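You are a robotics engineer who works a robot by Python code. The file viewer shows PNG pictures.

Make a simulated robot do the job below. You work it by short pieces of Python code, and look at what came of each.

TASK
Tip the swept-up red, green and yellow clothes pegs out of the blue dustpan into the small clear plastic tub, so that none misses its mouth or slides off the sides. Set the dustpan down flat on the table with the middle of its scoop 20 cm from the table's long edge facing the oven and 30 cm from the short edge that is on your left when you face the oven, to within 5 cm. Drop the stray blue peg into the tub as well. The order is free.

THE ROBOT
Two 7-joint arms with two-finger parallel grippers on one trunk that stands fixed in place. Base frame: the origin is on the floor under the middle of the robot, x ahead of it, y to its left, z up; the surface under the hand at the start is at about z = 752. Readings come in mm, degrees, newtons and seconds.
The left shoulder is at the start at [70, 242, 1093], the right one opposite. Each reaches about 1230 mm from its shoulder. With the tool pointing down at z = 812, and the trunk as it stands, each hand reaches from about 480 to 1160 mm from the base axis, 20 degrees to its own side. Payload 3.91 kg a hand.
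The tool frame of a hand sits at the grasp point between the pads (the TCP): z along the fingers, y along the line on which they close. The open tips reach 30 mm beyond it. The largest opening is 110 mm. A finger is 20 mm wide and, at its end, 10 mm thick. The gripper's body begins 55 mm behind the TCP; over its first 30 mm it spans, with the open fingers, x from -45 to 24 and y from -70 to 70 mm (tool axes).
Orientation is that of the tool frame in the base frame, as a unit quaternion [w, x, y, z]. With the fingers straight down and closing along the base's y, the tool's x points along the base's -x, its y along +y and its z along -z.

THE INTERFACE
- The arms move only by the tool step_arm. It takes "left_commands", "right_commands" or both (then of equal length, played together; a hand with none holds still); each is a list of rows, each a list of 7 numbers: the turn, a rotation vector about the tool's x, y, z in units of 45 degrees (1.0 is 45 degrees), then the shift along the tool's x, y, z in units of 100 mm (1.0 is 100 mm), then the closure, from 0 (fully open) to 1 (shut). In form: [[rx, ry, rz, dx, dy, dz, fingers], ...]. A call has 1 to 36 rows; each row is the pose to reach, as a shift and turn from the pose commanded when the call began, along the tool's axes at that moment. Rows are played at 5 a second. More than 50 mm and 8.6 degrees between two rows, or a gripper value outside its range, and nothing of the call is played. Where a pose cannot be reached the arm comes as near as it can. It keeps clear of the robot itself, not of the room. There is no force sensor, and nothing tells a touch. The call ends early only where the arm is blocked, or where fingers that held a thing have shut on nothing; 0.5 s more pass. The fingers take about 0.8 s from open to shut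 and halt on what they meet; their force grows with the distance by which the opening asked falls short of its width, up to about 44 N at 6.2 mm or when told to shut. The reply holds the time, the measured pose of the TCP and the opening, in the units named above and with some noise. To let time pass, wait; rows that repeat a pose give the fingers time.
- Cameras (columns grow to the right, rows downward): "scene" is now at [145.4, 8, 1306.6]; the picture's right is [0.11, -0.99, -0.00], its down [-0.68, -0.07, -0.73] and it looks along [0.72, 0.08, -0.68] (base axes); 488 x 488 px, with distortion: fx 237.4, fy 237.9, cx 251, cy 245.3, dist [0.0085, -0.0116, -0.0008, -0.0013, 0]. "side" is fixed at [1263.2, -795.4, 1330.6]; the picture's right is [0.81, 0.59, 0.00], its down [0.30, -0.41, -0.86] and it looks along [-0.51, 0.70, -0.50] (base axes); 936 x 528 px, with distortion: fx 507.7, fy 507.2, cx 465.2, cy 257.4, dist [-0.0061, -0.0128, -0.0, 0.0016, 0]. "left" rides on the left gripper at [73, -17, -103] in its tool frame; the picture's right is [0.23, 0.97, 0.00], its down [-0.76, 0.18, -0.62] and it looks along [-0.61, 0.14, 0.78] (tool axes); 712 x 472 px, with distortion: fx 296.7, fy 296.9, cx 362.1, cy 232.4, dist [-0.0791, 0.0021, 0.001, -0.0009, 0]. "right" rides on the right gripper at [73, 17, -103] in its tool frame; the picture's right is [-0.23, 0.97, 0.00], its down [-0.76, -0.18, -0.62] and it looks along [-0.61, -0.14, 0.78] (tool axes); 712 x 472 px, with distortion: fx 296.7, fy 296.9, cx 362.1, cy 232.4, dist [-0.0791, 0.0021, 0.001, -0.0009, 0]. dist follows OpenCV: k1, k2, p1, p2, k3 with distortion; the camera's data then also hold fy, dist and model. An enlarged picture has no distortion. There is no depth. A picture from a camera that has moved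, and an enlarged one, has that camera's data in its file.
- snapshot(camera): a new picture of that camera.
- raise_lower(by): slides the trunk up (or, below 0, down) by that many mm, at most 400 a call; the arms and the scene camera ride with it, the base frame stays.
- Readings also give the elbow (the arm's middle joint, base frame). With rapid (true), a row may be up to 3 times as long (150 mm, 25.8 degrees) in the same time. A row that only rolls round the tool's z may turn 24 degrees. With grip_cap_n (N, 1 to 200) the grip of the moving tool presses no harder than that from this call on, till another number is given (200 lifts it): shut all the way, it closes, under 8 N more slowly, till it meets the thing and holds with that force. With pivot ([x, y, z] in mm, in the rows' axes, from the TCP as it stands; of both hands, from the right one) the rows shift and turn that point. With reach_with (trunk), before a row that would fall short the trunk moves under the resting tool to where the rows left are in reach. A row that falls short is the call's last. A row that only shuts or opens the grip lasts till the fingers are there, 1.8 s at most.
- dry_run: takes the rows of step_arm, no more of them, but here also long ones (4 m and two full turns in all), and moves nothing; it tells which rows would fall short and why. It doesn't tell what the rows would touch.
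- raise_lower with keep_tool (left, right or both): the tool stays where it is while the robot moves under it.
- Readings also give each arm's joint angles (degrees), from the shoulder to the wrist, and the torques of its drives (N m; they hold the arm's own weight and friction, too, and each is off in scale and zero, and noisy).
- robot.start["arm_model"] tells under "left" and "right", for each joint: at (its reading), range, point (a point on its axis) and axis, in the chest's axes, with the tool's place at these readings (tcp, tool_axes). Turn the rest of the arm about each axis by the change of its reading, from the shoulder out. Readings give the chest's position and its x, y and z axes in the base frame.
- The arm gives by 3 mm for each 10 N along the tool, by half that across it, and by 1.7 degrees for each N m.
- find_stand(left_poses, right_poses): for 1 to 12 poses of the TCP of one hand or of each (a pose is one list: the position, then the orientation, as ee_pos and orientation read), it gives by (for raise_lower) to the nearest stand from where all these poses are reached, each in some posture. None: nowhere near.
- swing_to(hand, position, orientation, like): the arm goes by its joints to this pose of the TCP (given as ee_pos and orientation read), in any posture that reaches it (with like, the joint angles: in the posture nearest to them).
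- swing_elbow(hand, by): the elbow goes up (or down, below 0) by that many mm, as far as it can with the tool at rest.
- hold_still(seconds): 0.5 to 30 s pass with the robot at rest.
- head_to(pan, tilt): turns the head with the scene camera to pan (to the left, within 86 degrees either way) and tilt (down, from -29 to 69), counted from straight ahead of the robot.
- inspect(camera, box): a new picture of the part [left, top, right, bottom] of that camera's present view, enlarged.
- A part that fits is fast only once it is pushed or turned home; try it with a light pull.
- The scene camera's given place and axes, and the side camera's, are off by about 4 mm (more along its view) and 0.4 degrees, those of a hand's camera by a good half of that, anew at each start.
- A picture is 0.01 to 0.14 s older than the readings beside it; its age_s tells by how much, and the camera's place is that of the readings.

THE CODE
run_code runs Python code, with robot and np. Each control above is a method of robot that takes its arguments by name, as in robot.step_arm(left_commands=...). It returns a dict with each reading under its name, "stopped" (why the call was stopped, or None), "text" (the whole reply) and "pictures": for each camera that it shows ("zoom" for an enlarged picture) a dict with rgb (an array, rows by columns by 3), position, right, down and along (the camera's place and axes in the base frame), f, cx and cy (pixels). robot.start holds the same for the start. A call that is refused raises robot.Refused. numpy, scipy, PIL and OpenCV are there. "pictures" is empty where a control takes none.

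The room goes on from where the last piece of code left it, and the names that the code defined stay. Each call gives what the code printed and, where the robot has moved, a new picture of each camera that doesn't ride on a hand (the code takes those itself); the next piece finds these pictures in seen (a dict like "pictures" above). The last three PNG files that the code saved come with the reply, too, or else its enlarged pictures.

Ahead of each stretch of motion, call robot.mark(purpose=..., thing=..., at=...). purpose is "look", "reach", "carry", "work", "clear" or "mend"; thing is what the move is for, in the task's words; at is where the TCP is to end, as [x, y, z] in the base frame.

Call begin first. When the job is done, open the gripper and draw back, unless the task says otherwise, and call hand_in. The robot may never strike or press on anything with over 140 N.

Request:
begin()

```text
The code runs in /workdir/runs/start0.
t: 0.0
left_ee_pos: [801.2, 254.7, 1131.8]
left_orientation: [0.0, 0.0, 1.0, -0.001]
left_gripper_width: 110.2
left_joint angles: [90.4, 43.2, -64.6, 95.0, -87.7, 115.2, -127.7]
left_joint torques: [65.12, -3.96, 11.94, 3.15, 0.53, 0.63, 0.32]
left_elbow: [486.6, 588.6, 1111.5]
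right_ee_pos: [562.8, -309.0, 1153.2]
right_orientation: [-0.001, 0.0, 1.0, 0.0]
right_gripper_width: 110.3
right_joint angles: [92.5, 62.3, -59.8, 124.9, 110.5, -115.2, 67.4]
right_joint torques: [24.89, -0.57, 10.87, -7.26, -0.18, 0.01, 0.02]
right_elbow: [346.9, -708.1, 1121.7]
trunk travel left (down, up): [-538.0, 402.0]
chest position: [8.2, -1.9, 1092.4]
chest axes: [[1.0, 0.0, -0.0091], [0.0, 1.0, 0.0008], [0.0091, -0.0008, 1.0]]
head pan, tilt: [6.2, 42.7]
at 0 s; pictures: scene, side
```

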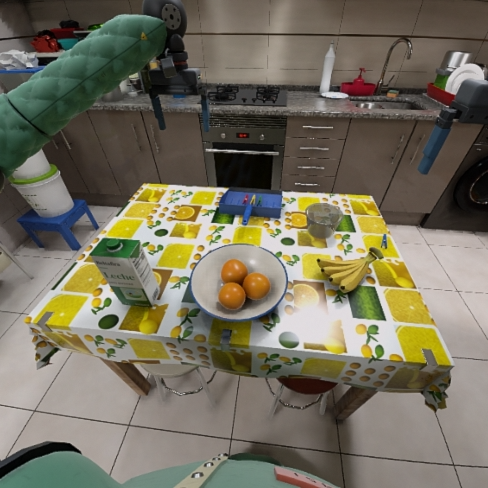

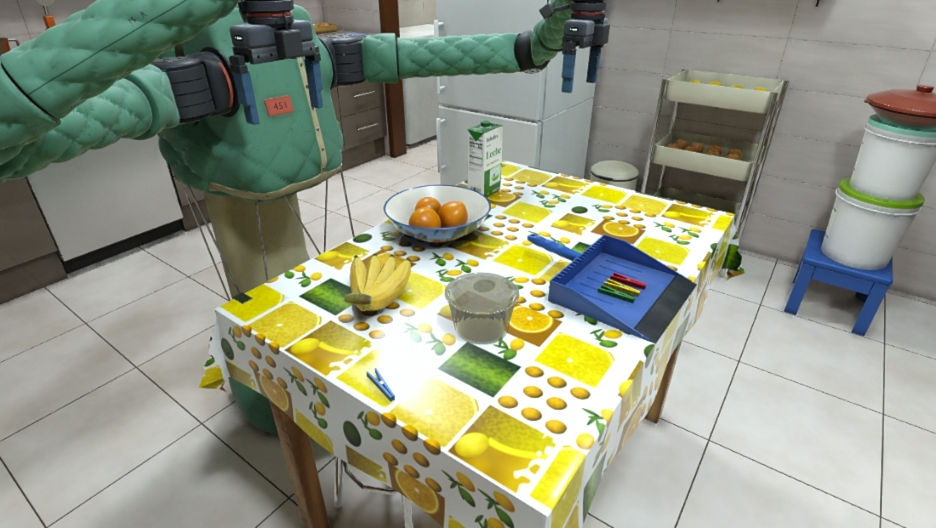

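```python
import numpy as np, cv2, json
from PIL import Image
print({k:(v if k not in('pictures','text') else None) for k,v in robot.start.items()})
for k,p in robot.start['pictures'].items(): print(k,{a:b for a,b in p.items() if a!='rgb'})
def zoom(cam,box,name=None):
    r=robot.inspect(camera=cam,box=box)
    p=r['pictures']['zoom']
    if name: Image.fromarray(p['rgb']).save(name)
    return p
z1=zoom('side',[510,210,710,360],'z1.png')
z2=zoom('scene',[205,170,305,240],'z2.png')
z3=zoom('side',[340,250,540,420],'z3.png')
for p in (z1,z2,z3): print(p['rgb'].shape,{a:b for a,b in p.items() if a!='rgb'})
```

```text
{'stopped': None, 'text': None, 't': 0.0, 'left_ee_pos': [801.2, 254.7, 1131.8], 'left_orientation': [0.0, 0.0, 1.0, -0.001], 'left_gripper_width': 110.2, 'left_joint angles': [90.4, 43.2, -64.6, 95.0, -87.7, 115.2, -127.7], 'left_joint torques': [65.12, -3.96, 11.94, 3.15, 0.53, 0.63, 0.32], 'left_elbow': [486.6, 588.6, 1111.5], 'right_ee_pos': [562.8, -309.0, 1153.2], 'right_orientation': [-0.001, 0.0, 1.0, 0.0], 'right_gripper_width': 110.3, 'right_joint angles': [92.5, 62.3, -59.8, 124.9, 110.5, -115.2, 67.4], 'right_joint torques': [24.89, -0.57, 10.87, -7.26, -0.18, 0.01, 0.02], 'right_elbow': [346.9, -708.1, 1121.7], 'trunk travel left (down, up)': [-538.0, 402.0], 'chest position': [8.2, -1.9, 1092.4], 'chest axes': [[1.0, 0.0, -0.0091], [0.0, 1.0, 0.0008], [0.0091, -0.0008, 1.0]], 'head pan, tilt': [6.2, 42.7], 'pictures': None, 'arm_model': {'left': {'at': [90.42, 43.21, -64.64, 95.04, -87.71, 115.23, -127.66], 'range': [[-66.0, 170.0], [-23.0, 147.0], [-147.0, 147.0], [2.0, 144.0], [-164.0, 164.0], [-115.0, 115.0], [-172.0, 172.0]], 'point': [[60.0, 156.7, 1.2], [60.0, 243.4, 1.1], [178.2, 354.4, 3.0], [476.8, 589.2, 23.6], [592.9, 498.0, 95.2],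 [777.9, 255.0, 243.3], [778.9, 255.0, 188.3]], 'axis': [[0.0, -1.0, 0.0008], [-0.0165, 0.0008, 0.9999], [-0.7288, -0.6846, -0.0115], [0.3081, -0.3129, -0.8984], [-0.5451, 0.7159, -0.4363], [0.7914, 0.6112, 0.014], [-0.0179, 0.0003, 0.9998]], 'slides': [False, False, False, False, False, False, False], 'tcp': [781.3, 254.9, 53.3], 'tool_axes': [[-0.9998, -0.0003, -0.0179], [-0.0003, 1.0, -0.0003], [0.0179, -0.0003, -0.9998]]}, 'right': {'at': [92.52, 62.33, -59.82, 124.89, 110.47, -115.19, 67.42], 'range': [[-66.0, 170.0], [-23.0, 147.0], [-147.0, 147.0], [2.0, 144.0], [-164.0, 164.0], [-115.0, 115.0], [-172.0, 172.0]], 'point': [[60.0, -155.0, 1.4], [60.0, -241.6, 1.5], [135.2, -385.3, 5.6], [338.2, -705.7, 35.3], [422.3, -590.5, 116.4], [537.7, -306.7, 262.5], [538.6, -306.7, 207.5]], 'axis': [[0.0, -1.0, 0.0008], [0.0531, -0.0008, -0.9986], [0.4638, -0.8856, 0.0254], [-0.4905, -0.2328, 0.8398], [0.34, 0.8362, 0.4304], [0.9233, -0.3838, 0.0165], [0.0173, -0.0014, -0.9998]], 'slides': [False, False, False, False, False, False, False], 'tcp': [541.0, -306.9, 72.5], 'tool_axes': [[-0.9999, -0.0002, -0.0173], [-0.0002, 1.0, -0.0014], [0.0173, -0.0014, -0.9998]]}}}
scene {'position': array([ 145.4,    8. , 1306.6]), 'right': array([ 0.1075, -0.9942, -0.0018]), 'down': array([-0.6809, -0.0723, -0.7288]), 'along': array([ 0.7245,  0.0796, -0.6847]), 'f': 237.4, 'cx': 251.0, 'cy': 245.3, 'fy': 237.9, 'dist': array([ 0.0085, -0.0116, -0.0008, -0.0013,  0.    ]), 'model': 'radial', 'age_s': 0.02}
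right {'position': array([ 487.3, -291.3, 1257.1]), 'right': array([ 2.274e-01,  9.738e-01, -3.000e-04]), 'down': array([ 0.7627, -0.1779,  0.6218]), 'along': array([ 0.6055, -0.1416, -0.7832]), 'f': 296.7, 'cx': 362.1, 'cy': 232.4, 'fy': 296.9, 'dist': array([-0.0791,  0.0021,  0.001 , -0.0009,  0.    ]), 'model': 'radial', 'age_s': 0.029}
left {'position': array([ 728.3,  235.6, 1233.3]), 'right': array([-0.2272,  0.9739,  0.0013]), 'down': array([0.7617, 0.1769, 0.6232]), 'along': array([ 0.6068,  0.1425, -0.782 ]), 'f': 296.7, 'cx': 362.1, 'cy': 232.4, 'fy': 296.9, 'dist': array([-0.0791,  0.0021,  0.001 , -0.0009,  0.    ]), 'model': 'radial', 'age_s': 0.028}
side {'position': array([1263.2, -795.4, 1330.6]), 'right': array([0.8081, 0.5891, 0.    ]), 'down': array([ 0.297 , -0.4074, -0.8636]), 'along': array([-0.5088,  0.6979, -0.5041]), 'f': 507.7, 'cx': 465.2, 'cy': 257.4, 'fy': 507.2, 'dist': array([-0.0061, -0.0128, -0.    ,  0.0016,  0.    ]), 'model': 'radial', 'age_s': 0.069}
(526, 936, 3) {'position': array([1263.2, -795.4, 1330.6]), 'right': array([0.8081, 0.5891, 0.    ]), 'down': array([ 0.297 , -0.4074, -0.8636]), 'along': array([-0.5088,  0.6979, -0.5041]), 'f': 1775.8, 'cx': -38.6, 'cy': 165.9, 'age_s': 0.069}
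(488, 488, 3) {'position': array([ 145.4,    8. , 1306.6]), 'right': array([ 0.1075, -0.9942, -0.0018]), 'down': array([-0.6809, -0.0723, -0.7288]), 'along': array([ 0.7245,  0.0796, -0.6847]), 'f': 1158.9, 'cx': 224.2, 'cy': 439.9, 'age_s': 0.02}
(526, 936, 3) {'position': array([1263.2, -795.4, 1330.6]), 'right': array([0.8081, 0.5891, 0.    ]), 'down': array([ 0.297 , -0.4074, -0.8636]), 'along': array([-0.5088,  0.6979, -0.5041]), 'f': 1565.6, 'cx': 546.4, 'cy': 22.7, 'age_s': 0.069}
at 0 s; pictures: z1.png, z2.png, z3.png
```

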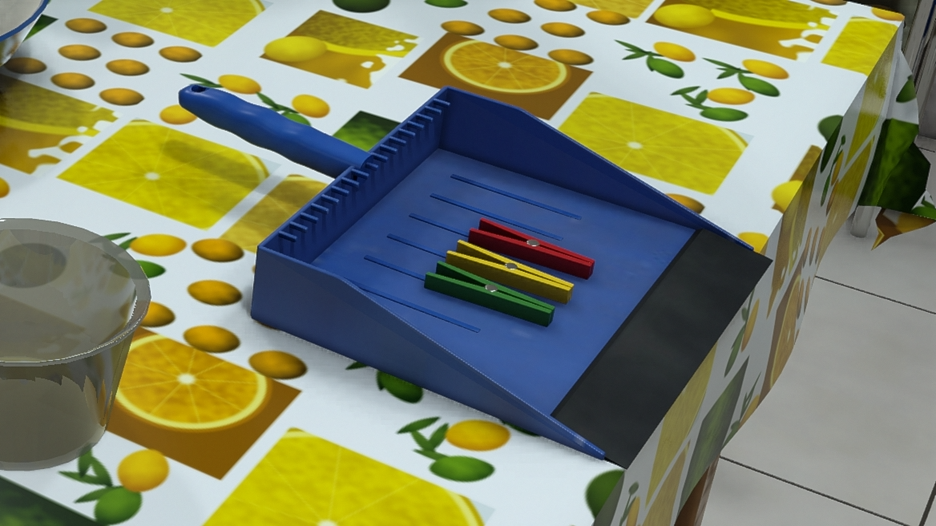

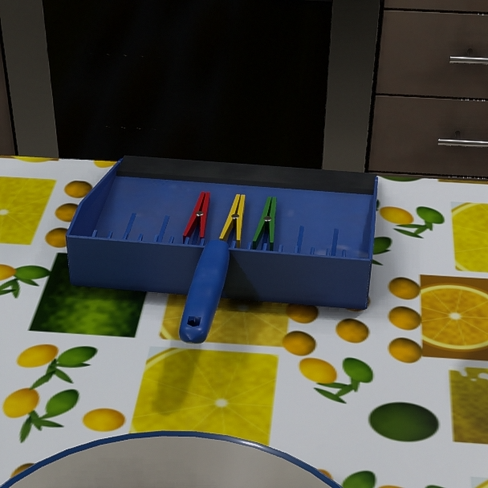

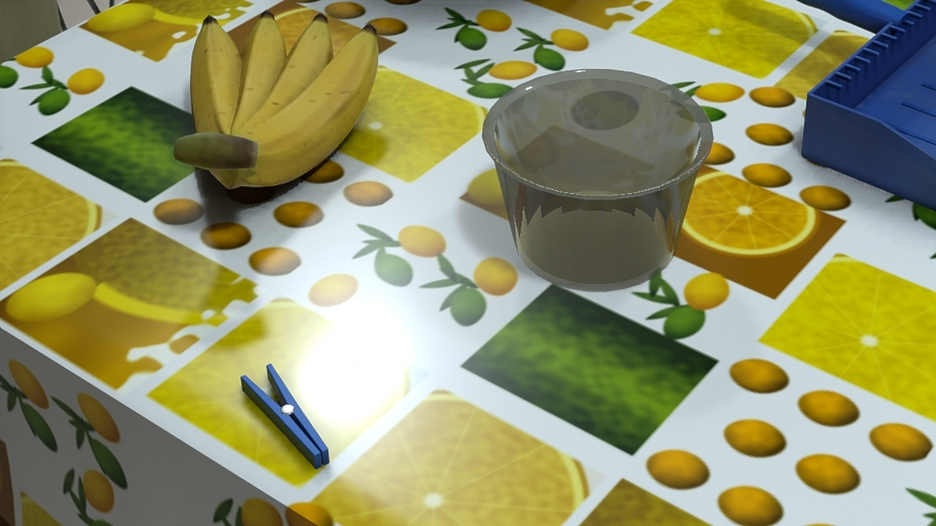

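```python
def ray(p,uv):
    fy=p.get('fy',p['f'])
    K=np.array([[p['f'],0,p['cx']],[0,fy,p['cy']],[0,0,1.]])
    if p.get('dist') is not None:
        x,y=cv2.undistortPointsIter(np.array([[uv]],float),K,np.array(p['dist'],float),None,None,(3,50,1e-9))[0,0]
    else:
        x,y=(uv[0]-p['cx'])/p['f'],(uv[1]-p['cy'])/fy
    d=np.array(p['right'])*x+np.array(p['down'])*y+np.array(p['along'])
    return np.array(p['position'],float),d/np.linalg.norm(d)
def onz(p,uv,z):
    o,d=ray(p,uv); return o+d*(z-o[2])/d[2]
def tri(*obs):
    A=np.zeros((3,3));b=np.zeros(3);rs=[ray(p,uv) for p,uv in obs]
    for o,d in rs:
        M=np.eye(3)-np.outer(d,d);A+=M;b+=M@o
    X=np.linalg.solve(A,b)
    return X.round(1),[round(float(np.linalg.norm(np.cross(X-o,d))),1) for o,d in rs]
def proj(p,X):
    X=np.atleast_2d(np.array(X,float))-np.array(p['position'])
    c=np.stack([X@p['right'],X@p['down'],X@p['along']],1)
    fy=p.get('fy',p['f'])
    K=np.array([[p['f'],0,p['cx']],[0,fy,p['cy']],[0,0,1.]])
    d=p.get('dist'); d=np.zeros(5) if d is None else np.array(d,float)
    return cv2.projectPoints(c,np.zeros(3),np.zeros(3),K,d)[0][:,0]
np.set_printoptions(suppress=True,precision=3)
def snap(cam,name=None):
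    p=robot.snapshot(camera=cam)['pictures'][cam]
    if name: Image.fromarray(p['rgb']).save(name)
    return p
L0=snap('left','l.png');R0=snap('right','r.png')
S0=snap('scene');D0=snap('side')
zs=zoom('scene',[0,60,488,488],'zs.png')
```

```text
at 0 s; pictures: l.png, r.png, zs.png
```

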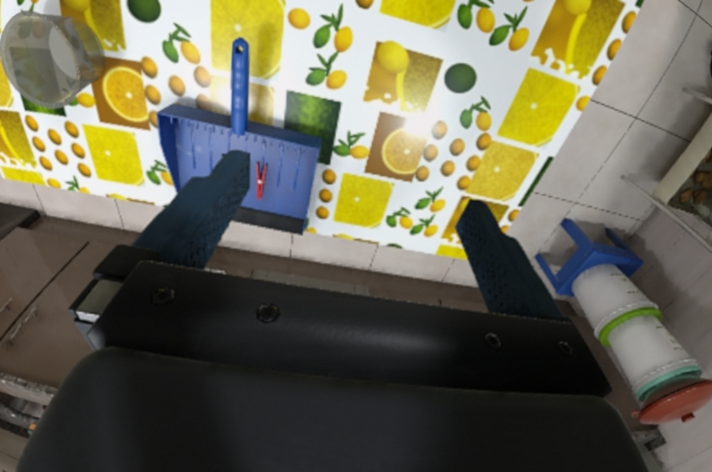

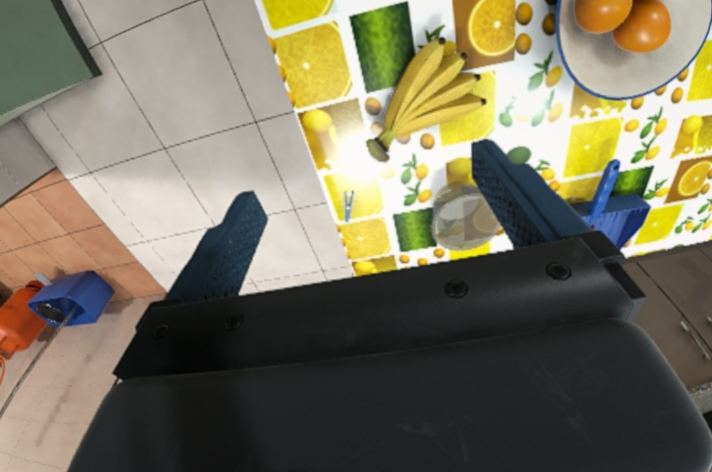

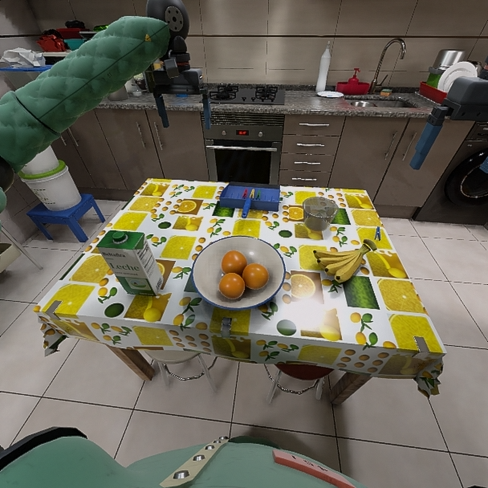

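```python
zl=zoom('left',[130,20,350,250],'zl.png')
zt=zoom('scene',[295,185,405,270],'zt.png')
zc=zoom('scene',[110,150,230,270],'zc.png')
```

```text
at 0 s; pictures: zl.png, zt.png, zc.png
```

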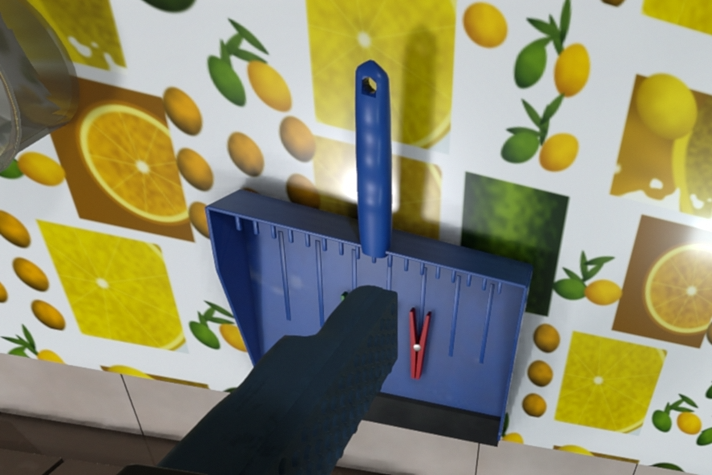

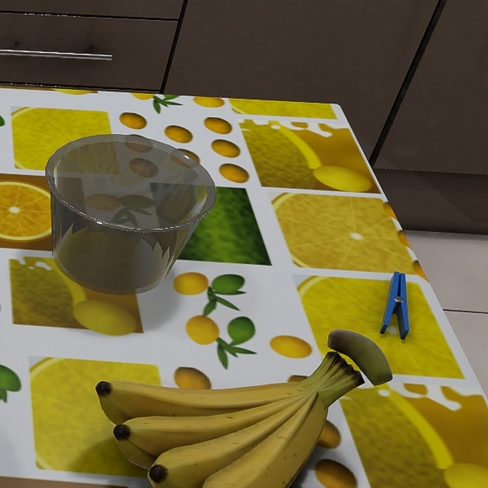

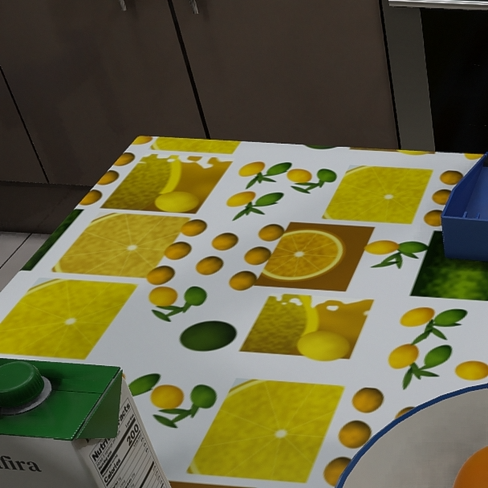

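```python
print('lemon',tri((z1,(152,176)),(z2,(221,403)),(zl,(363,40))))
print('orange',tri((z1,(187,379)),(z2,(456,316)),(zl,(142,167))))
print('lemon2',tri((z1,(635,145)),(zc,(388,196)),(zl,(598,380))))
print('orange2',tri((z1,(504,65)),(zc,(299,254)),(zl,(692,290))))
for p,uv in ((z1,(152,176)),(z2,(221,403)),(zl,(363,40)),(z1,(187,379)),(z2,(456,316)),(zl,(142,167)),(z1,(504,65)),(zc,(299,254)),(zl,(692,290))): print(onz(p,uv,752))
print('back top R',tri((z1,(258,247)),(z2,(372,260)),(zl,(207,206))))
print('back top L',tri((z1,(447,87)),(z2,(67,236)),(zl,(529,286))))
print('back bot R',tri((z1,(251,317)),(z2,(367,308)),(zl,(243,189))))
print('back bot L',tri((z2,(71,285)),(zl,(532,264))))
print('lip L',tri((z1,(772,260)),(z2,(124,156)),(zl,(497,446))))
print('lip R',tri((z1,(625,468)),(z2,(377,173))))
print('hole',tri((z1,(197,89)),(z2,(193,321)),(zl,(370,84))))
print('handle root top',tri((z1,(366,155)),(z2,(217,241)),(zl,(375,256))))
print('red spring',tri((z1,(534,242)),(z2,(200,213)),(zl,(417,347))))
print('yellow spring',tri((z1,(511,265)),(z2,(236,216))))
print('green spring',tri((z1,(492,287)),(z2,(268,219))))
print('blue spring',tri((z3,(288,409)),(zt,(398,299)),(R0,(348,205))))
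print('blue jaw',tri((z3,(323,451)),(zt,(399,272))))
print('blue tailA',tri((z3,(243,377)),(zt,(404,333))))
print('blue tailB',tri((z3,(270,365)),(zt,(384,331))))
print('corner far left',onz(zc,(137,136),752),onz(z1,(905,17),752))
print('far right',onz(zt,(338,103),752),onz(D0,(552,510),752))
print('edge',onz(zc,(487,154),752),onz(zc,(0,291),752),onz(zt,(0,88),752),onz(zt,(487,400),752))
print('near',onz(S0,(25,320),752),onz(S0,(453,366),752),onz(D0,(216,309),752),onz(D0,(505,162),752))
```

```text
lemon (array([783. ,  75.3, 746.3]), [2.0, 6.2, 6.6])
orange (array([ 908.9, -100.1,  747.1]), [1.4, 7.0, 7.2])
lemon2 (array([1022.1,  300. ,  746.5]), [2.2, 6.0, 7.2])
orange2 (array([907.7, 362.8, 745.5]), [2.8, 4.5, 6.2])
[785.354  67.151 752.   ]
[770.757  78.969 752.   ]
[787.234  72.305 752.   ]
[ 910.464 -106.249  752.   ]
[893.338 -93.876 752.   ]
[ 912.848 -103.776  752.   ]
[908.741 350.34  752.   ]
[893.497 360.337 752.   ]
[911.37  359.271 752.   ]
back top R (array([909.5, -28.1, 794.4]), [1.6, 5.9, 6.2])
back top L (array([918.1, 216.6, 792.9]), [2.2, 4.3, 5.3])
back bot R (array([909.5, -27.2, 746.6]), [1.9, 4.4, 5.0])
back bot L (array([922.9, 216.6, 739.7]), [5.5, 5.5])
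lip L (array([1132.9,  208.1,  746.8]), [1.5, 7.3, 8.1])
lip R (array([1122. ,  -29.8,  743. ]), [0.3, 0.3])
hole (array([799.4,  97.7, 806. ]), [2.3, 4.9, 5.3])
handle root top (array([917.5,  94.9, 798.3]), [2.5, 5.6, 6.5])
red spring (array([1016.8,  120.5,  760.8]), [1.4, 6.4, 6.9])
yellow spring (array([1011.9,   92.8,  757.6]), [0.9, 0.9])
green spring (array([1011.3,   64.9,  757. ]), [1.1, 1.1])
blue spring (array([ 804.8, -391.7,  752.2]), [0.5, 4.1, 3.6])
blue jaw (array([ 840.3, -401.1,  752.4]), [2.2, 2.2])
blue tailA (array([ 768.5, -385.3,  750.4]), [2.8, 2.8])
blue tailB (array([ 771.7, -370.6,  749.1]), [1.4, 1.4])
corner far left [1100.804  619.763  752.   ] [1123.396  605.354  752.   ]
far right [1102.651 -417.377  752.   ] [1125.546 -427.1    752.   ]
edge [1102.697  210.201  752.   ] [806.456 620.384 752.   ] [1096.394  -86.212  752.   ] [ 703.266 -419.789  752.   ]
near [393.062 617.546 752.   ] [ 390.812 -416.15   752.   ] [ 406.48  -438.116  752.   ] [414.136 594.407 752.   ]
at 0 s; pictures: none, as the robot has not moved
```

```python
tiles={'scene':[],'side':[],'left':[],'right':[]}
for b in ([110,150,240,280],[200,150,330,280],[290,150,420,280],[10,220,190,400],[150,220,330,400],[290,220,470,400]): tiles['scene'].append(zoom('scene',b))
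for b in ([450,140,770,320],[420,250,740,430],[300,340,640,528],[200,210,520,390]): tiles['side'].append(zoom('side',b))
for b in ([0,0,360,240],[170,0,530,240],[320,0,700,270]): tiles['left'].append(zoom('left',b))
for b in ([240,0,500,170],[300,120,560,290],[450,100,712,280]): tiles['right'].append(zoom('right',b))
X0,X1,Y0,Y1=350,1180,-480,680
def ortho(ps,z,res=1.0,X0=X0,X1=X1,Y0=Y0,Y1=Y1):
    xs=np.arange(X1,X0,-res);ys=np.arange(Y1,Y0,-res)
    XX,YY=np.meshgrid(xs,ys,indexing='ij')
    P=np.stack([XX,YY,np.full_like(XX,z)],-1)
    out=np.zeros(XX.shape+(3,),np.uint8);best=np.zeros(XX.shape)
    for p in ps:
        Q=P-p['position'];d=Q@p['along']
        x=(Q@p['right'])/d;y=(Q@p['down'])/d
        if p.get('dist') is not None:
            k1,k2,p1,p2,k3=p['dist'];r2=x*x+y*y;g=1+k1*r2+k2*r2*r2
            x,y=x*g+2*p1*x*y+p2*(r2+2*x*x),y*g+p1*(r2+2*y*y)+2*p2*x*y
            d=np.where(r2>3.5,-1,d)
        u=x*p['f']+p['cx'];v=y*p.get('fy',p['f'])+p['cy']
        h,w=p['rgb'].shape[:2]
        m=np.minimum(np.minimum(u,w-1-u),np.minimum(v,h-1-v))*(d>0)
        im=cv2.remap(p['rgb'],u.astype('f4'),v.astype('f4'),cv2.INTER_LINEAR)
        k=m>best;out[k]=im[k];best[k]=m[k]
    return out
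O={k:ortho(v,748) for k,v in tiles.items()}
Image.fromarray(np.vstack([np.hstack([O['scene'],O['side']]),np.hstack([O['left'],O['right']])])).save('o.png')
```

```text
at 0 s; pictures: none, as the robot has not moved
```

View /workdir/runs/start0/o.png

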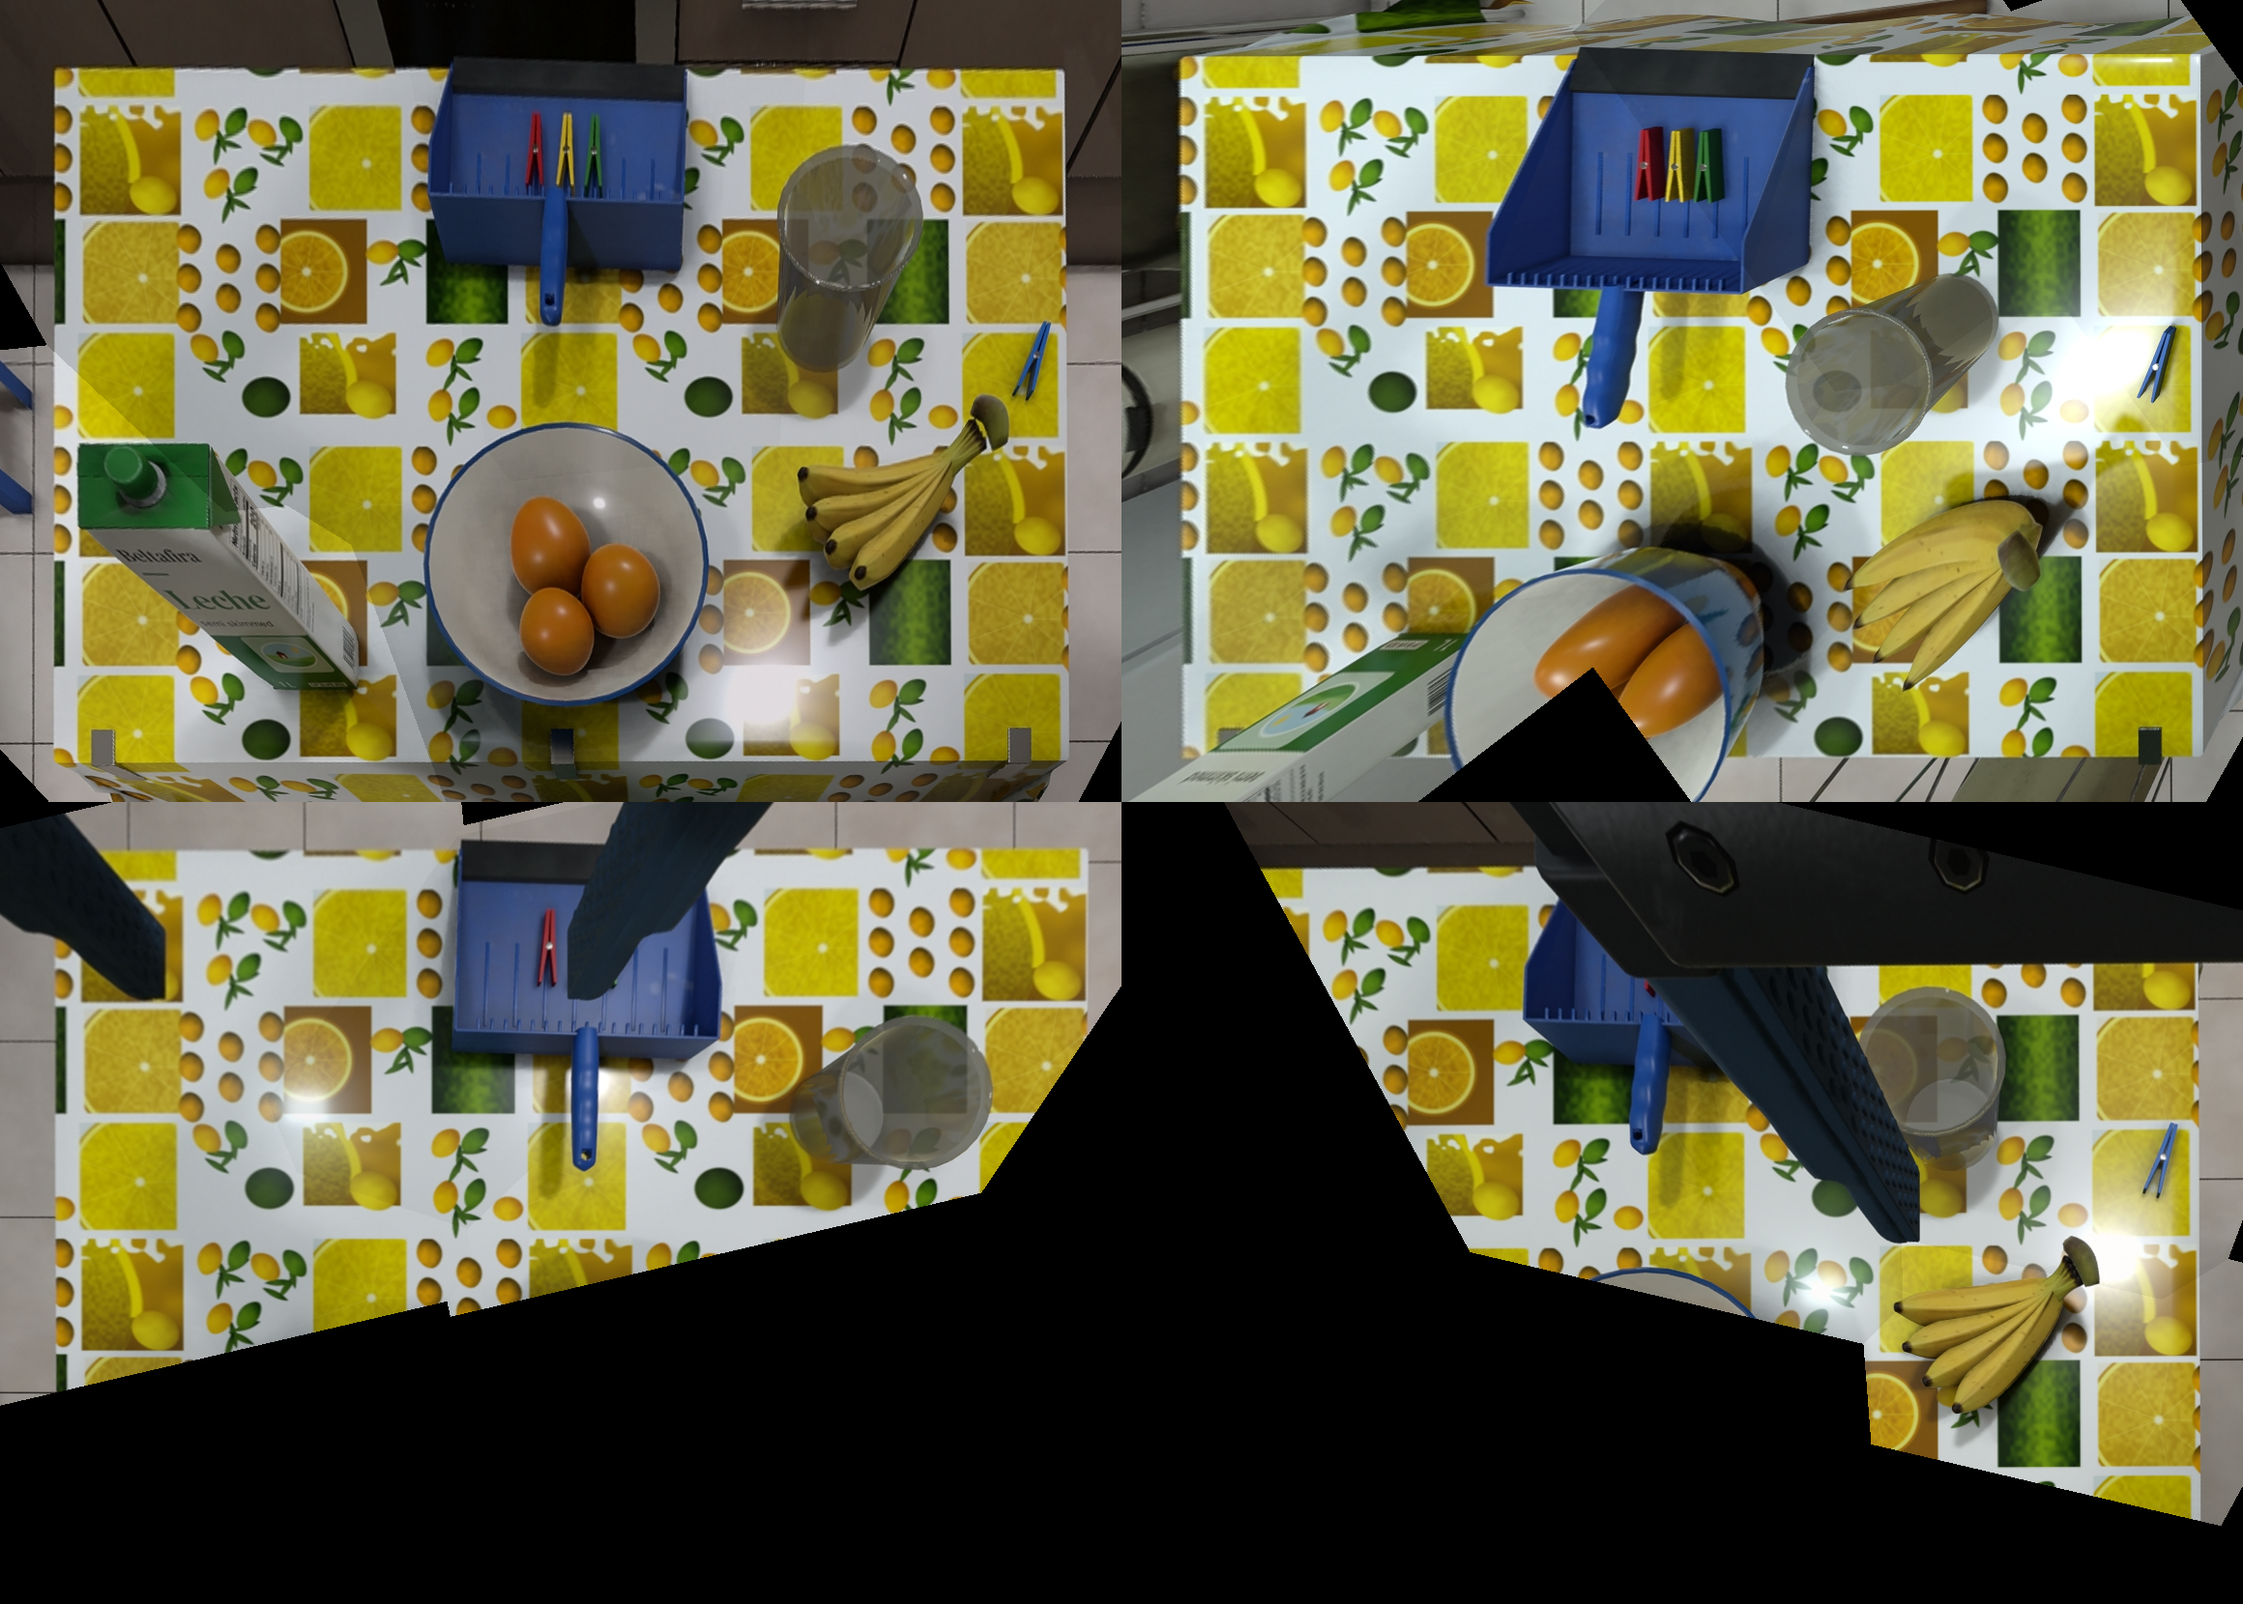

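```python
from scipy.optimize import least_squares
from scipy.spatial.transform import Rotation as Rot, Slerp
def match(A,B,pts,h=22,s=32,thr=0.88):
    out={}
    for i,(r,c) in enumerate(pts):
        if r-h-s<0 or c-h-s<0 or r+h+s>=A.shape[0] or c+h+s>=A.shape[1]: continue
        T=A[r-h:r+h+1,c-h:c+h+1];W=B[r-h-s:r+h+s+1,c-h-s:c+h+s+1]
        m=cv2.matchTemplate(W,T,cv2.TM_CCOEFF_NORMED)
        _,v,_,(x,y)=cv2.minMaxLoc(m)
        if v>thr and 0<x<2*s and 0<y<2*s:
            dx=(m[y,x-1]-m[y,x+1])/(2*(m[y,x-1]-2*v+m[y,x+1]));dy=(m[y-1,x]-m[y+1,x])/(2*(m[y-1,x]-2*v+m[y+1,x]))
            out[i]=(r+y+dy-s,c+x+dx-s)
    return out
g=cv2.GaussianBlur(O['side'][...,2],(0,0),2)
mask=np.zeros(g.shape,np.uint8);mask[80:760,85:1095]=255
mask[30:460,370:735]=0;mask[270:490,670:930]=0;mask[540:,:690]=0;mask[490:730,740:990]=0;mask[320:430,1030:]=0
pts=[(int(y),int(x)) for x,y in cv2.goodFeaturesToTrack(g,300,0.03,22,mask=mask,blockSize=15)[:,0]]
M={k:match(O['side'],O[k],pts) for k in O}
print({k:len(v) for k,v in M.items()})
cams=['scene','side','left','right']
base={k:tiles[k][0] for k in cams}
def Rc(p): 
    u,s,vt=np.linalg.svd(np.stack([p['right'],p['down'],p['along']],1)); return u@vt
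dirs={k:{i:Rc(base[k]).T@(np.array([X1-r,Y1-c,748.])-base[k]['position']) for i,(r,c) in M[k].items()} for k in cams}
def plane_pts(k,x,z):
    R=Rc(base[k]);o=base[k]['position']+R@x[:3];R2=R@Rot.from_rotvec(np.radians(x[3:6])).as_matrix()
    return {i:(lambda d:(o+d*(z-o[2])/d[2])[:2])(R2@d) for i,d in dirs[k].items()}
sig={'scene':[3,3,6,.3,.3,.3],'side':[3,3,6,.3,.3,.3],'left':[2,2,3.5,.2,.2,.2],'right':[2,2,3.5,.2,.2,.2]}
def res(x,prior=True):
    P={k:plane_pts(k,x[6*j:6*j+6],x[24]) for j,k in enumerate(cams)}
    r=[]
    for k in ('scene','left','right'):
        for i in P[k]: 
            if i in P['side']: r+=list(P[k][i]-P['side'][i])
    r=np.array(r)
    if not prior: return r
    r=np.sign(r)*np.sqrt(2*np.log1p(r*r/0.5))
    return np.concatenate([r]+[x[6*j:6*j+6]/sig[k] for j,k in enumerate(cams)]+[[(x[24]-752)/4]])
x0=np.r_[np.zeros(24),750]
s0=least_squares(lambda x:np.concatenate([res(x,False)]+[x[6*j:6*j+6]/sig[k] for j,k in enumerate(cams)]+[[(x[24]-752)/4]]),x0,loss='soft_l1')
s=least_squares(res,s0.x)
print(s.x[:24].reshape(4,6),s.x[24],np.median(np.abs(res(s.x,False))))
corr={k:s.x[6*j:6*j+6] for j,k in enumerate(cams)};ZT=s.x[24]
def fix(p,k):
    q=dict(p);R=Rc(p);x=corr[k];q['position']=p['position']+R@x[:3];R2=R@Rot.from_rotvec(np.radians(x[3:6])).as_matrix()
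    q['right'],q['down'],q['along']=R2.T;return q
Z1,Z3=fix(z1,'side'),fix(z3,'side');Z2,Zt,Zc=[fix(p,'scene') for p in (z2,zt,zc)];Zl=fix(zl,'left')
print('back top R',tri((Z1,(258,247)),(Z2,(372,260)),(Zl,(207,206))))
print('back top L',tri((Z1,(447,87)),(Z2,(67,236)),(Zl,(529,286))))
print('back bot R',tri((Z1,(251,317)),(Z2,(367,308)),(Zl,(243,189))))
print('back bot L',tri((Z2,(71,285)),(Zl,(532,264))))
print('lip L',tri((Z1,(772,260)),(Z2,(124,156)),(Zl,(497,446))))
print('lip R',tri((Z1,(625,468)),(Z2,(377,173))))
print('hole',tri((Z1,(197,89)),(Z2,(193,321)),(Zl,(370,84))))
print('handle root top',tri((Z1,(366,155)),(Z2,(217,241)),(Zl,(375,256))))
print('red spring',tri((Z1,(534,242)),(Z2,(200,213)),(Zl,(417,347))))
print('yellow spring',tri((Z1,(511,265)),(Z2,(236,216))))
print('green spring',tri((Z1,(492,287)),(Z2,(268,219))))
print('blue spring',tri((Z3,(288,409)),(Zt,(398,299)),(fix(R0,'right'),(348,205))))
print('blue jaw',tri((Z3,(323,451)),(Zt,(399,272))))
print('blue tailA',tri((Z3,(243,377)),(Zt,(404,333))))
print('blue tailB',tri((Z3,(270,365)),(Zt,(384,331))))
print('corner far left',onz(Zc,(137,136),ZT),onz(Z1,(905,17),ZT))
print('far right',onz(Zt,(338,103),ZT))
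print('edge',onz(Zc,(487,154),ZT),onz(Zc,(0,291),ZT),onz(Zt,(0,88),ZT),onz(Zt,(487,400),ZT))
```

```text
{'scene': 107, 'side': 156, 'left': 96, 'right': 36}
[[ 1.446 -2.23  -3.68   0.244  0.229 -0.028]
 [ 0.023 -0.321  1.075  0.094  0.14   0.046]
 [ 0.984 -2.221  0.343  0.151  0.262  0.124]
 [ 0.214  1.752  0.554 -0.155  0.091  0.302]] 749.8557615301281 0.09299440485133914
back top R (array([909.9, -28.3, 796.9]), [0.5, 1.1, 1.0])
back top L (array([918.4, 216. , 796.2]), [0.3, 1.7, 1.7])
back bot R (array([909.8, -27.3, 749.3]), [0.3, 2.6, 2.5])
back bot L (array([917. , 215. , 749.9]), [0.1, 0.1])
lip L (array([1133.2,  207.2,  749.6]), [0.4, 0.4, 0.1])
lip R (array([1124.7,  -35.7,  750.6]), [0.1, 0.1])
hole (array([800.1,  97.7, 809.1]), [0.5, 0.9, 0.8])
handle root top (array([917.9,  94.6, 801.1]), [0.7, 1.5, 1.5])
red spring (array([1017.1,  120. ,  763.6]), [0.8, 0.8, 0.6])
yellow spring (array([1015.5,   87.6,  764. ]), [0.6, 0.6])
green spring (array([1014.9,   59.7,  763.5]), [0.9, 0.9])
blue spring (array([ 806.8, -393. ,  758. ]), [1.7, 3.0, 3.5])
blue jaw (array([ 844. , -405. ,  759.6]), [0.3, 0.3])
blue tailA (array([ 772.4, -388.8,  757.1]), [0.1, 0.1])
blue tailB (array([ 775.6, -374.2,  755.7]), [1.3, 1.3])
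corner far left [1119.624  624.25   749.856] [1125.023  617.774  749.856]
far right [1123.592 -432.082  749.856]
edge [1122.381  208.349  749.856] [818.808 624.144 749.856] [1116.495  -93.639  749.856] [ 713.77  -432.037  749.856]
at 0 s; pictures: none, as the robot has not moved
```

```python
ta=fix(zoom('side',[430,262,540,352],'a.png'),'side')
tb=fix(zoom('side',[520,222,600,272],'b.png'),'side')
tc=fix(zoom('left',[205,30,275,145],'c.png'),'left')
rim=[(Z3,uv) for uv in [(482,133),(597,69),(714,134),(600,199)]]+[(Zt,uv) for uv in [(45,174),(110,134),(216,193),(145,232)]]
def rr(x): return [np.linalg.norm(onz(p,uv,x[2])[:2]-x[:2])-x[3] for p,uv in rim]
s=least_squares(rr,[850,-190,830,65]);print(s.x,s.fun)
print([onz(Z3,uv,ZT) for uv in [(520,255),(595,291),(672,255)]],[onz(Zt,uv,ZT) for uv in [(54,258),(115,295),(168,270)]])
S0f,D0f=fix(S0,'scene'),fix(D0,'side')
print('milk cap',tri((S0f,(113,243)),(D0f,(485,123))))
rim2=[(S0f,uv) for uv in [(190,283),(240,243),(288,283),(238,321)]]+[(D0f,uv) for uv in [(383,207),(437,184),(491,205),(437,229)]]
s2=least_squares(lambda x:[np.linalg.norm(onz(p,uv,x[2])[:2]-x[:2])-x[3] for p,uv in rim2],[570,90,830,125]);print('bowl',s2.x)
```

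```text
[ 850.735 -176.655  828.036   65.915] [-0.141  0.007  0.488 -0.231 -0.507 -0.002  0.015  0.371]
[array([ 823.681, -215.173,  749.856]), array([ 877.718, -216.102,  749.856]), array([ 895.958, -162.687,  749.856])] [array([ 844.215, -130.364,  749.856]), array([ 802.053, -176.072,  749.856]), array([ 838.472, -223.107,  749.856])]
milk cap (array([499.3, 350.2, 954. ]), [0.6, 0.6])
bowl [544.399  79.468 822.403 130.05 ]
at 0 s; pictures: a.png, b.png, c.png
```

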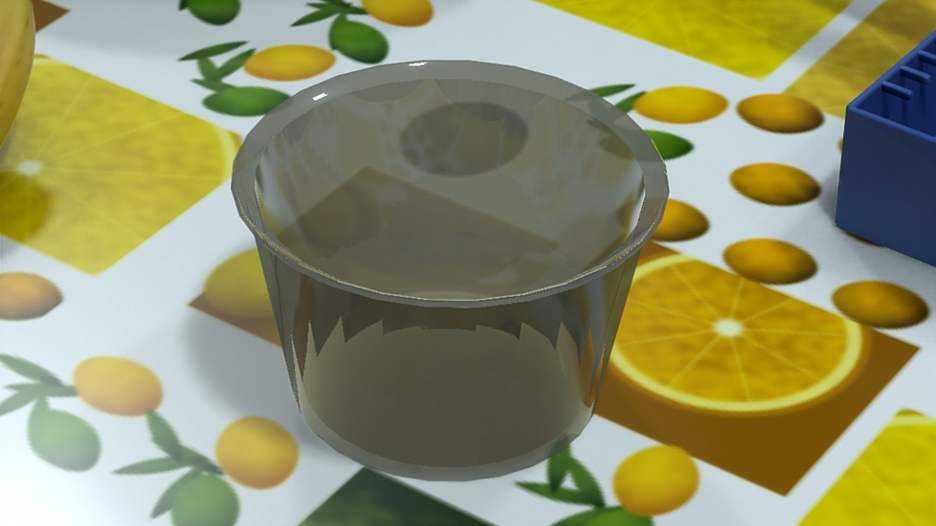

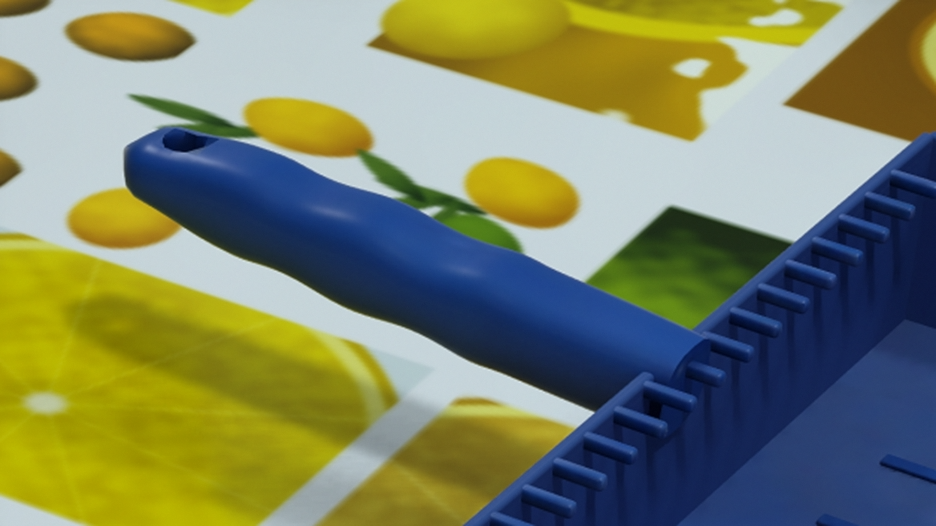

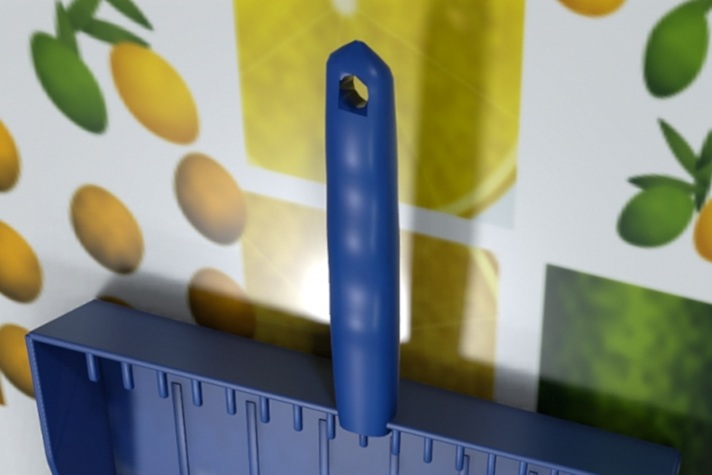

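```python
def onplane(p,uv,P0,n):
    o,d=ray(p,uv);n=np.array(n,float);return o+d*((np.array(P0)-o)@n)/(d@n)
for uv in [(326,100),(395,100),(328,200),(399,200),(331,300),(400,300),(335,400),(395,400)]: print(uv,onz(tc,uv,796))
yaw0=np.radians(-2.0)
nh=[-np.sin(yaw0),np.cos(yaw0),0]
for uv in [(275,215),(400,262),(490,305),(600,350),(125,165)]: print(uv,onplane(tb,uv,[914,94,0],nh))
def q2R(q): return Rot.from_quat([q[1],q[2],q[3],q[0]])
def R2q(R): x,y,z,w=R.as_quat(); return [float(w),float(x),float(y),float(z)]
DOWN=Rot.from_matrix(np.diag([-1.,1,-1]))
def ori(yaw,lean): # lean>0: fingers point forward along yaw
    return Rot.from_euler('z',yaw,degrees=True)*Rot.from_euler('y',-lean,degrees=True)*DOWN
print(ori(0,30).as_matrix())
cmd={h:(np.array(robot.start[h+'_ee_pos']),q2R(robot.start[h+'_orientation'])) for h in('left','right')}
def rows_for(h,poses):
    p0,R0_=cmd[h];rows=[]
    for p,R,g in poses:
        rows.append([float(v) for v in np.r_[(R0_.inv()*R).as_rotvec(degrees=True)/45,R0_.inv().apply(np.array(p)-p0)/100,g]])
    return rows
G=np.array([868,95.6,794.]);RG=ori(-2,30)
print(robot.dry_run(left_commands=rows_for('left',[(G-RG.apply([0,0,80]),RG,.4),(G,RG,.4),(G+[0,0,120],RG,1),([700,50,900],ori(-56,30),1),([720,20,1040],ori(-56,-10),1),([760,320,900],RG,1),([769,327,794],RG,1)]))['text'])
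```

```text
(326, 100) [807.369  84.394 796.   ]
(395, 100) [802.111 106.882 796.   ]
(328, 200) [838.172  83.622 796.   ]
(399, 200) [832.501 107.926 796.   ]
(331, 300) [872.151  83.129 796.   ]
(400, 300) [866.359 107.998 796.   ]
(335, 400) [909.836  82.962 796.   ]
(395, 400) [904.531 105.794 796.   ]
(275, 215) [823.403  97.164 798.762]
(400, 262) [853.115  96.126 797.689]
(490, 305) [874.232  95.389 794.868]
(600, 350) [899.336  94.512 793.177]
(125, 165) [786.75   98.444 798.587]
[[-0.866  0.     0.5  ]
 [ 0.     1.     0.   ]
 [-0.5    0.    -0.866]]
every row is in reach
at 0 s; pictures: scene, side
```

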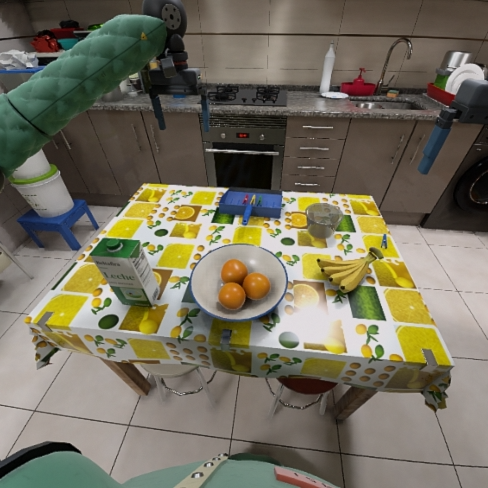

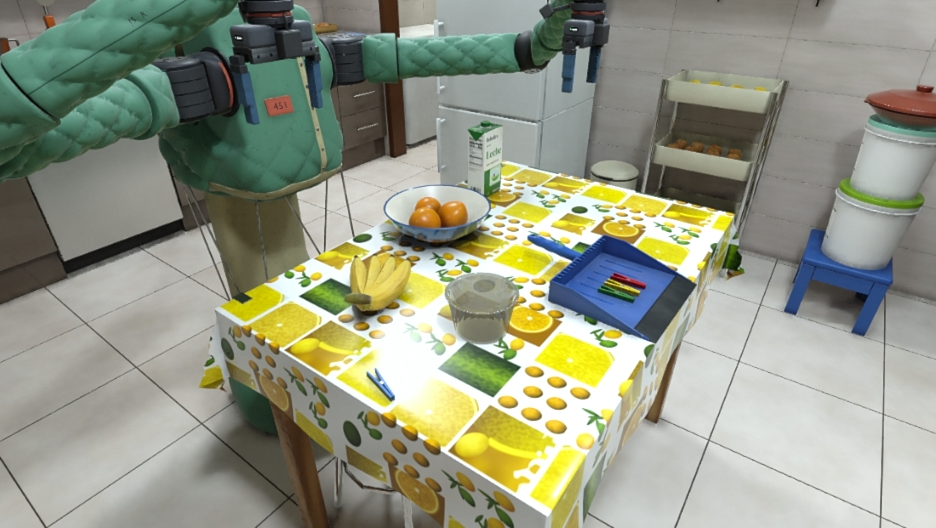

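```python
from math import comb
def bez(P,s):
    P=np.array(P,float);n=len(P)-1
    return sum(comb(n,i)*(1-s)**(n-i)*s**i*P[i] for i in range(n+1))
def ease(t): return t*t*(3-2*t)
grip={'left':0.,'right':0.}
def curve(h,ctrl,R1,g1,n,rot_span=(0,1),start=None):
    p0,R0_=cmd[h] if start is None else start;g0=grip[h];sl=Slerp([0,1],Rot.concatenate([R0_,R1]));out=[]
    for i in range(1,n+1):
        s=ease(i/n);u=float(np.clip((s-rot_span[0])/(rot_span[1]-rot_span[0]),0,1))
        out.append((bez([p0]+list(ctrl),s),sl(u),g0+(g1-g0)*s))
    return out
def steps(h,poses):
    ps=[cmd[h]]+[(p,R) for p,R,g in poses]
    return max(np.linalg.norm(b[0]-a[0]) for a,b in zip(ps,ps[1:])),max(np.degrees((a[1].inv()*b[1]).magnitude()) for a,b in zip(ps,ps[1:]))
def play(h,poses,**kw):
    global last
    r=robot.step_arm(**{h+'_commands':rows_for(h,poses)},**kw);last=r
    if r['stopped']: cmd[h]=(np.array(r[h+'_ee_pos']),q2R(r[h+'_orientation']))
    else: cmd[h]=(np.array(poses[-1][0],float),poses[-1][1])
    grip[h]=poses[-1][2]
    print('stopped',r['stopped'],'t',r['t'],{k:v for k,v in r.items() if k.startswith(h) or k.startswith('chest p')},'cmd',cmd[h][0],'rot err',(q2R(r[h+'_orientation'])*cmd[h][1].inv()).as_rotvec(degrees=True))
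    return r
G=np.array([872,95.5,795.]);RG=ori(-2,25)
pre=G-RG.apply([0,0,75])
path=curve('left',[pre-RG.apply([0,0,110]),pre],RG,0.45,12)
print(steps('left',path))
robot.mark(purpose='reach',thing='blue dustpan',at=G.tolist())
r=play('left',path)
L1=fix(snap('left','l.png'),'left')
```

```text
(np.float64(42.62091920530843), np.float64(3.1055842159659375))
stopped None t 3.5 {'left_ee_pos': [840.6, 98.6, 863.0], 'left_orientation': [0.214, 0.017, 0.977, -0.003], 'left_gripper_width': 60.2, 'left_joint angles': [82.0, 37.6, -84.9, 104.3, -119.1, 81.1, -114.2], 'left_joint torques': [66.28, -1.76, 12.58, 5.63, 0.11, 0.47, 0.33], 'left_elbow': [515.9, 540.7, 1032.7], "left joints allow a turn about the tool's z of": [60.0, -320.0], 'chest position': [10.2, -2.1, 1090.1]} cmd [840.323  96.606 862.973] rot err [0.091 0.289 0.024]
at 4 s; pictures: scene, side, l.png
```

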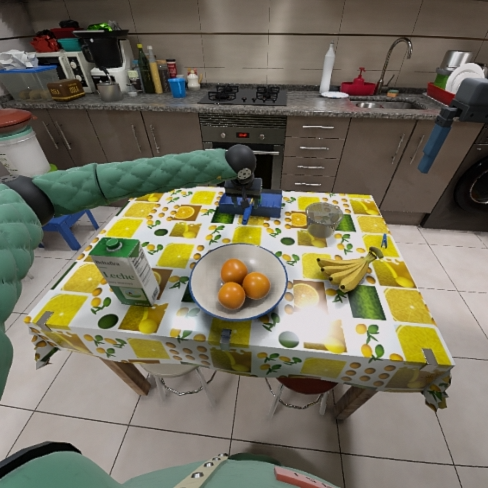

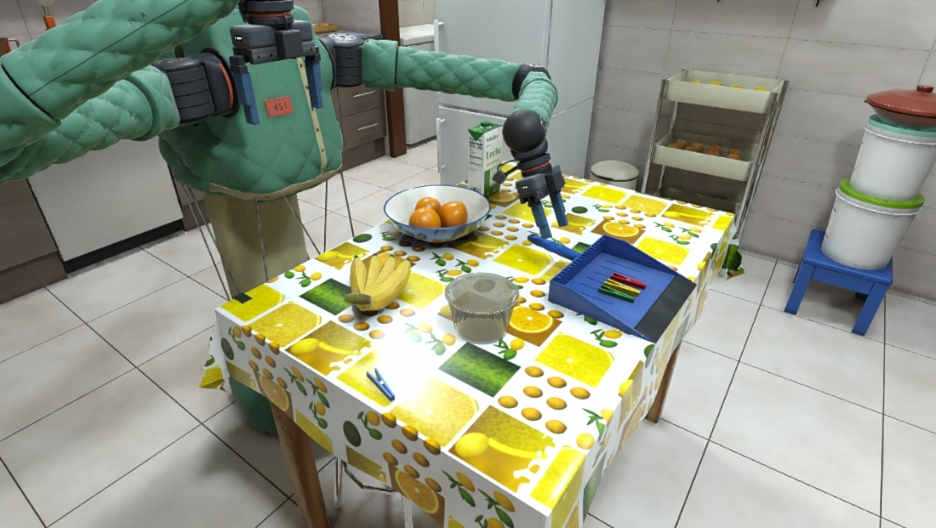

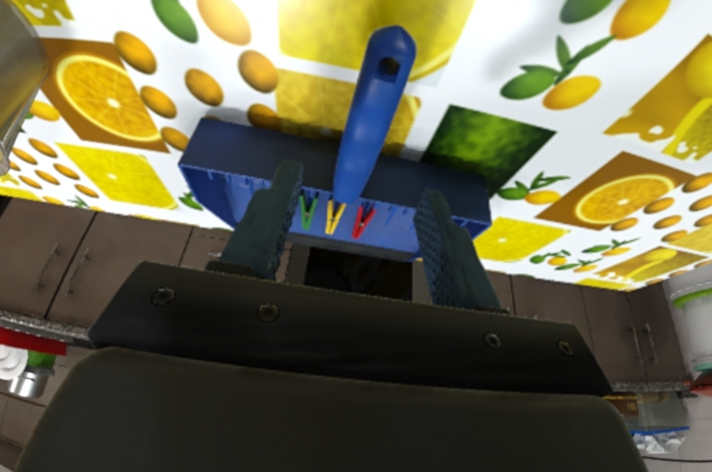

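```python
print('hole',tri((Z1,(197,89)),(Zl,(370,84)),(L1,(389,68))),onz(L1,(389,68),809.5))
print(onz(L1,(345,125),795),onz(L1,(389,130),795),onz(L1,(333,185),793),onz(L1,(366,186),793))
print(onz(L1,(179,165),797),onz(L1,(492,223),797))
m1=fix(zoom('scene',[75,222,175,322],'a.png'),'scene')
m2=fix(zoom('side',[400,55,650,205],'b.png'),'side')
```

```text
hole (array([800.2,  97.8, 809. ]), [0.6, 0.8, 1.0]) [801.103  97.63  809.5  ]
[849.522  84.109 795.   ] [846.725 108.794 795.   ] [911.122  82.702 793.   ] [905.152 106.562 793.   ]
[912.689 -28.985 797.   ] [917.883 214.823 797.   ]
at 4 s; pictures: a.png, b.png
```

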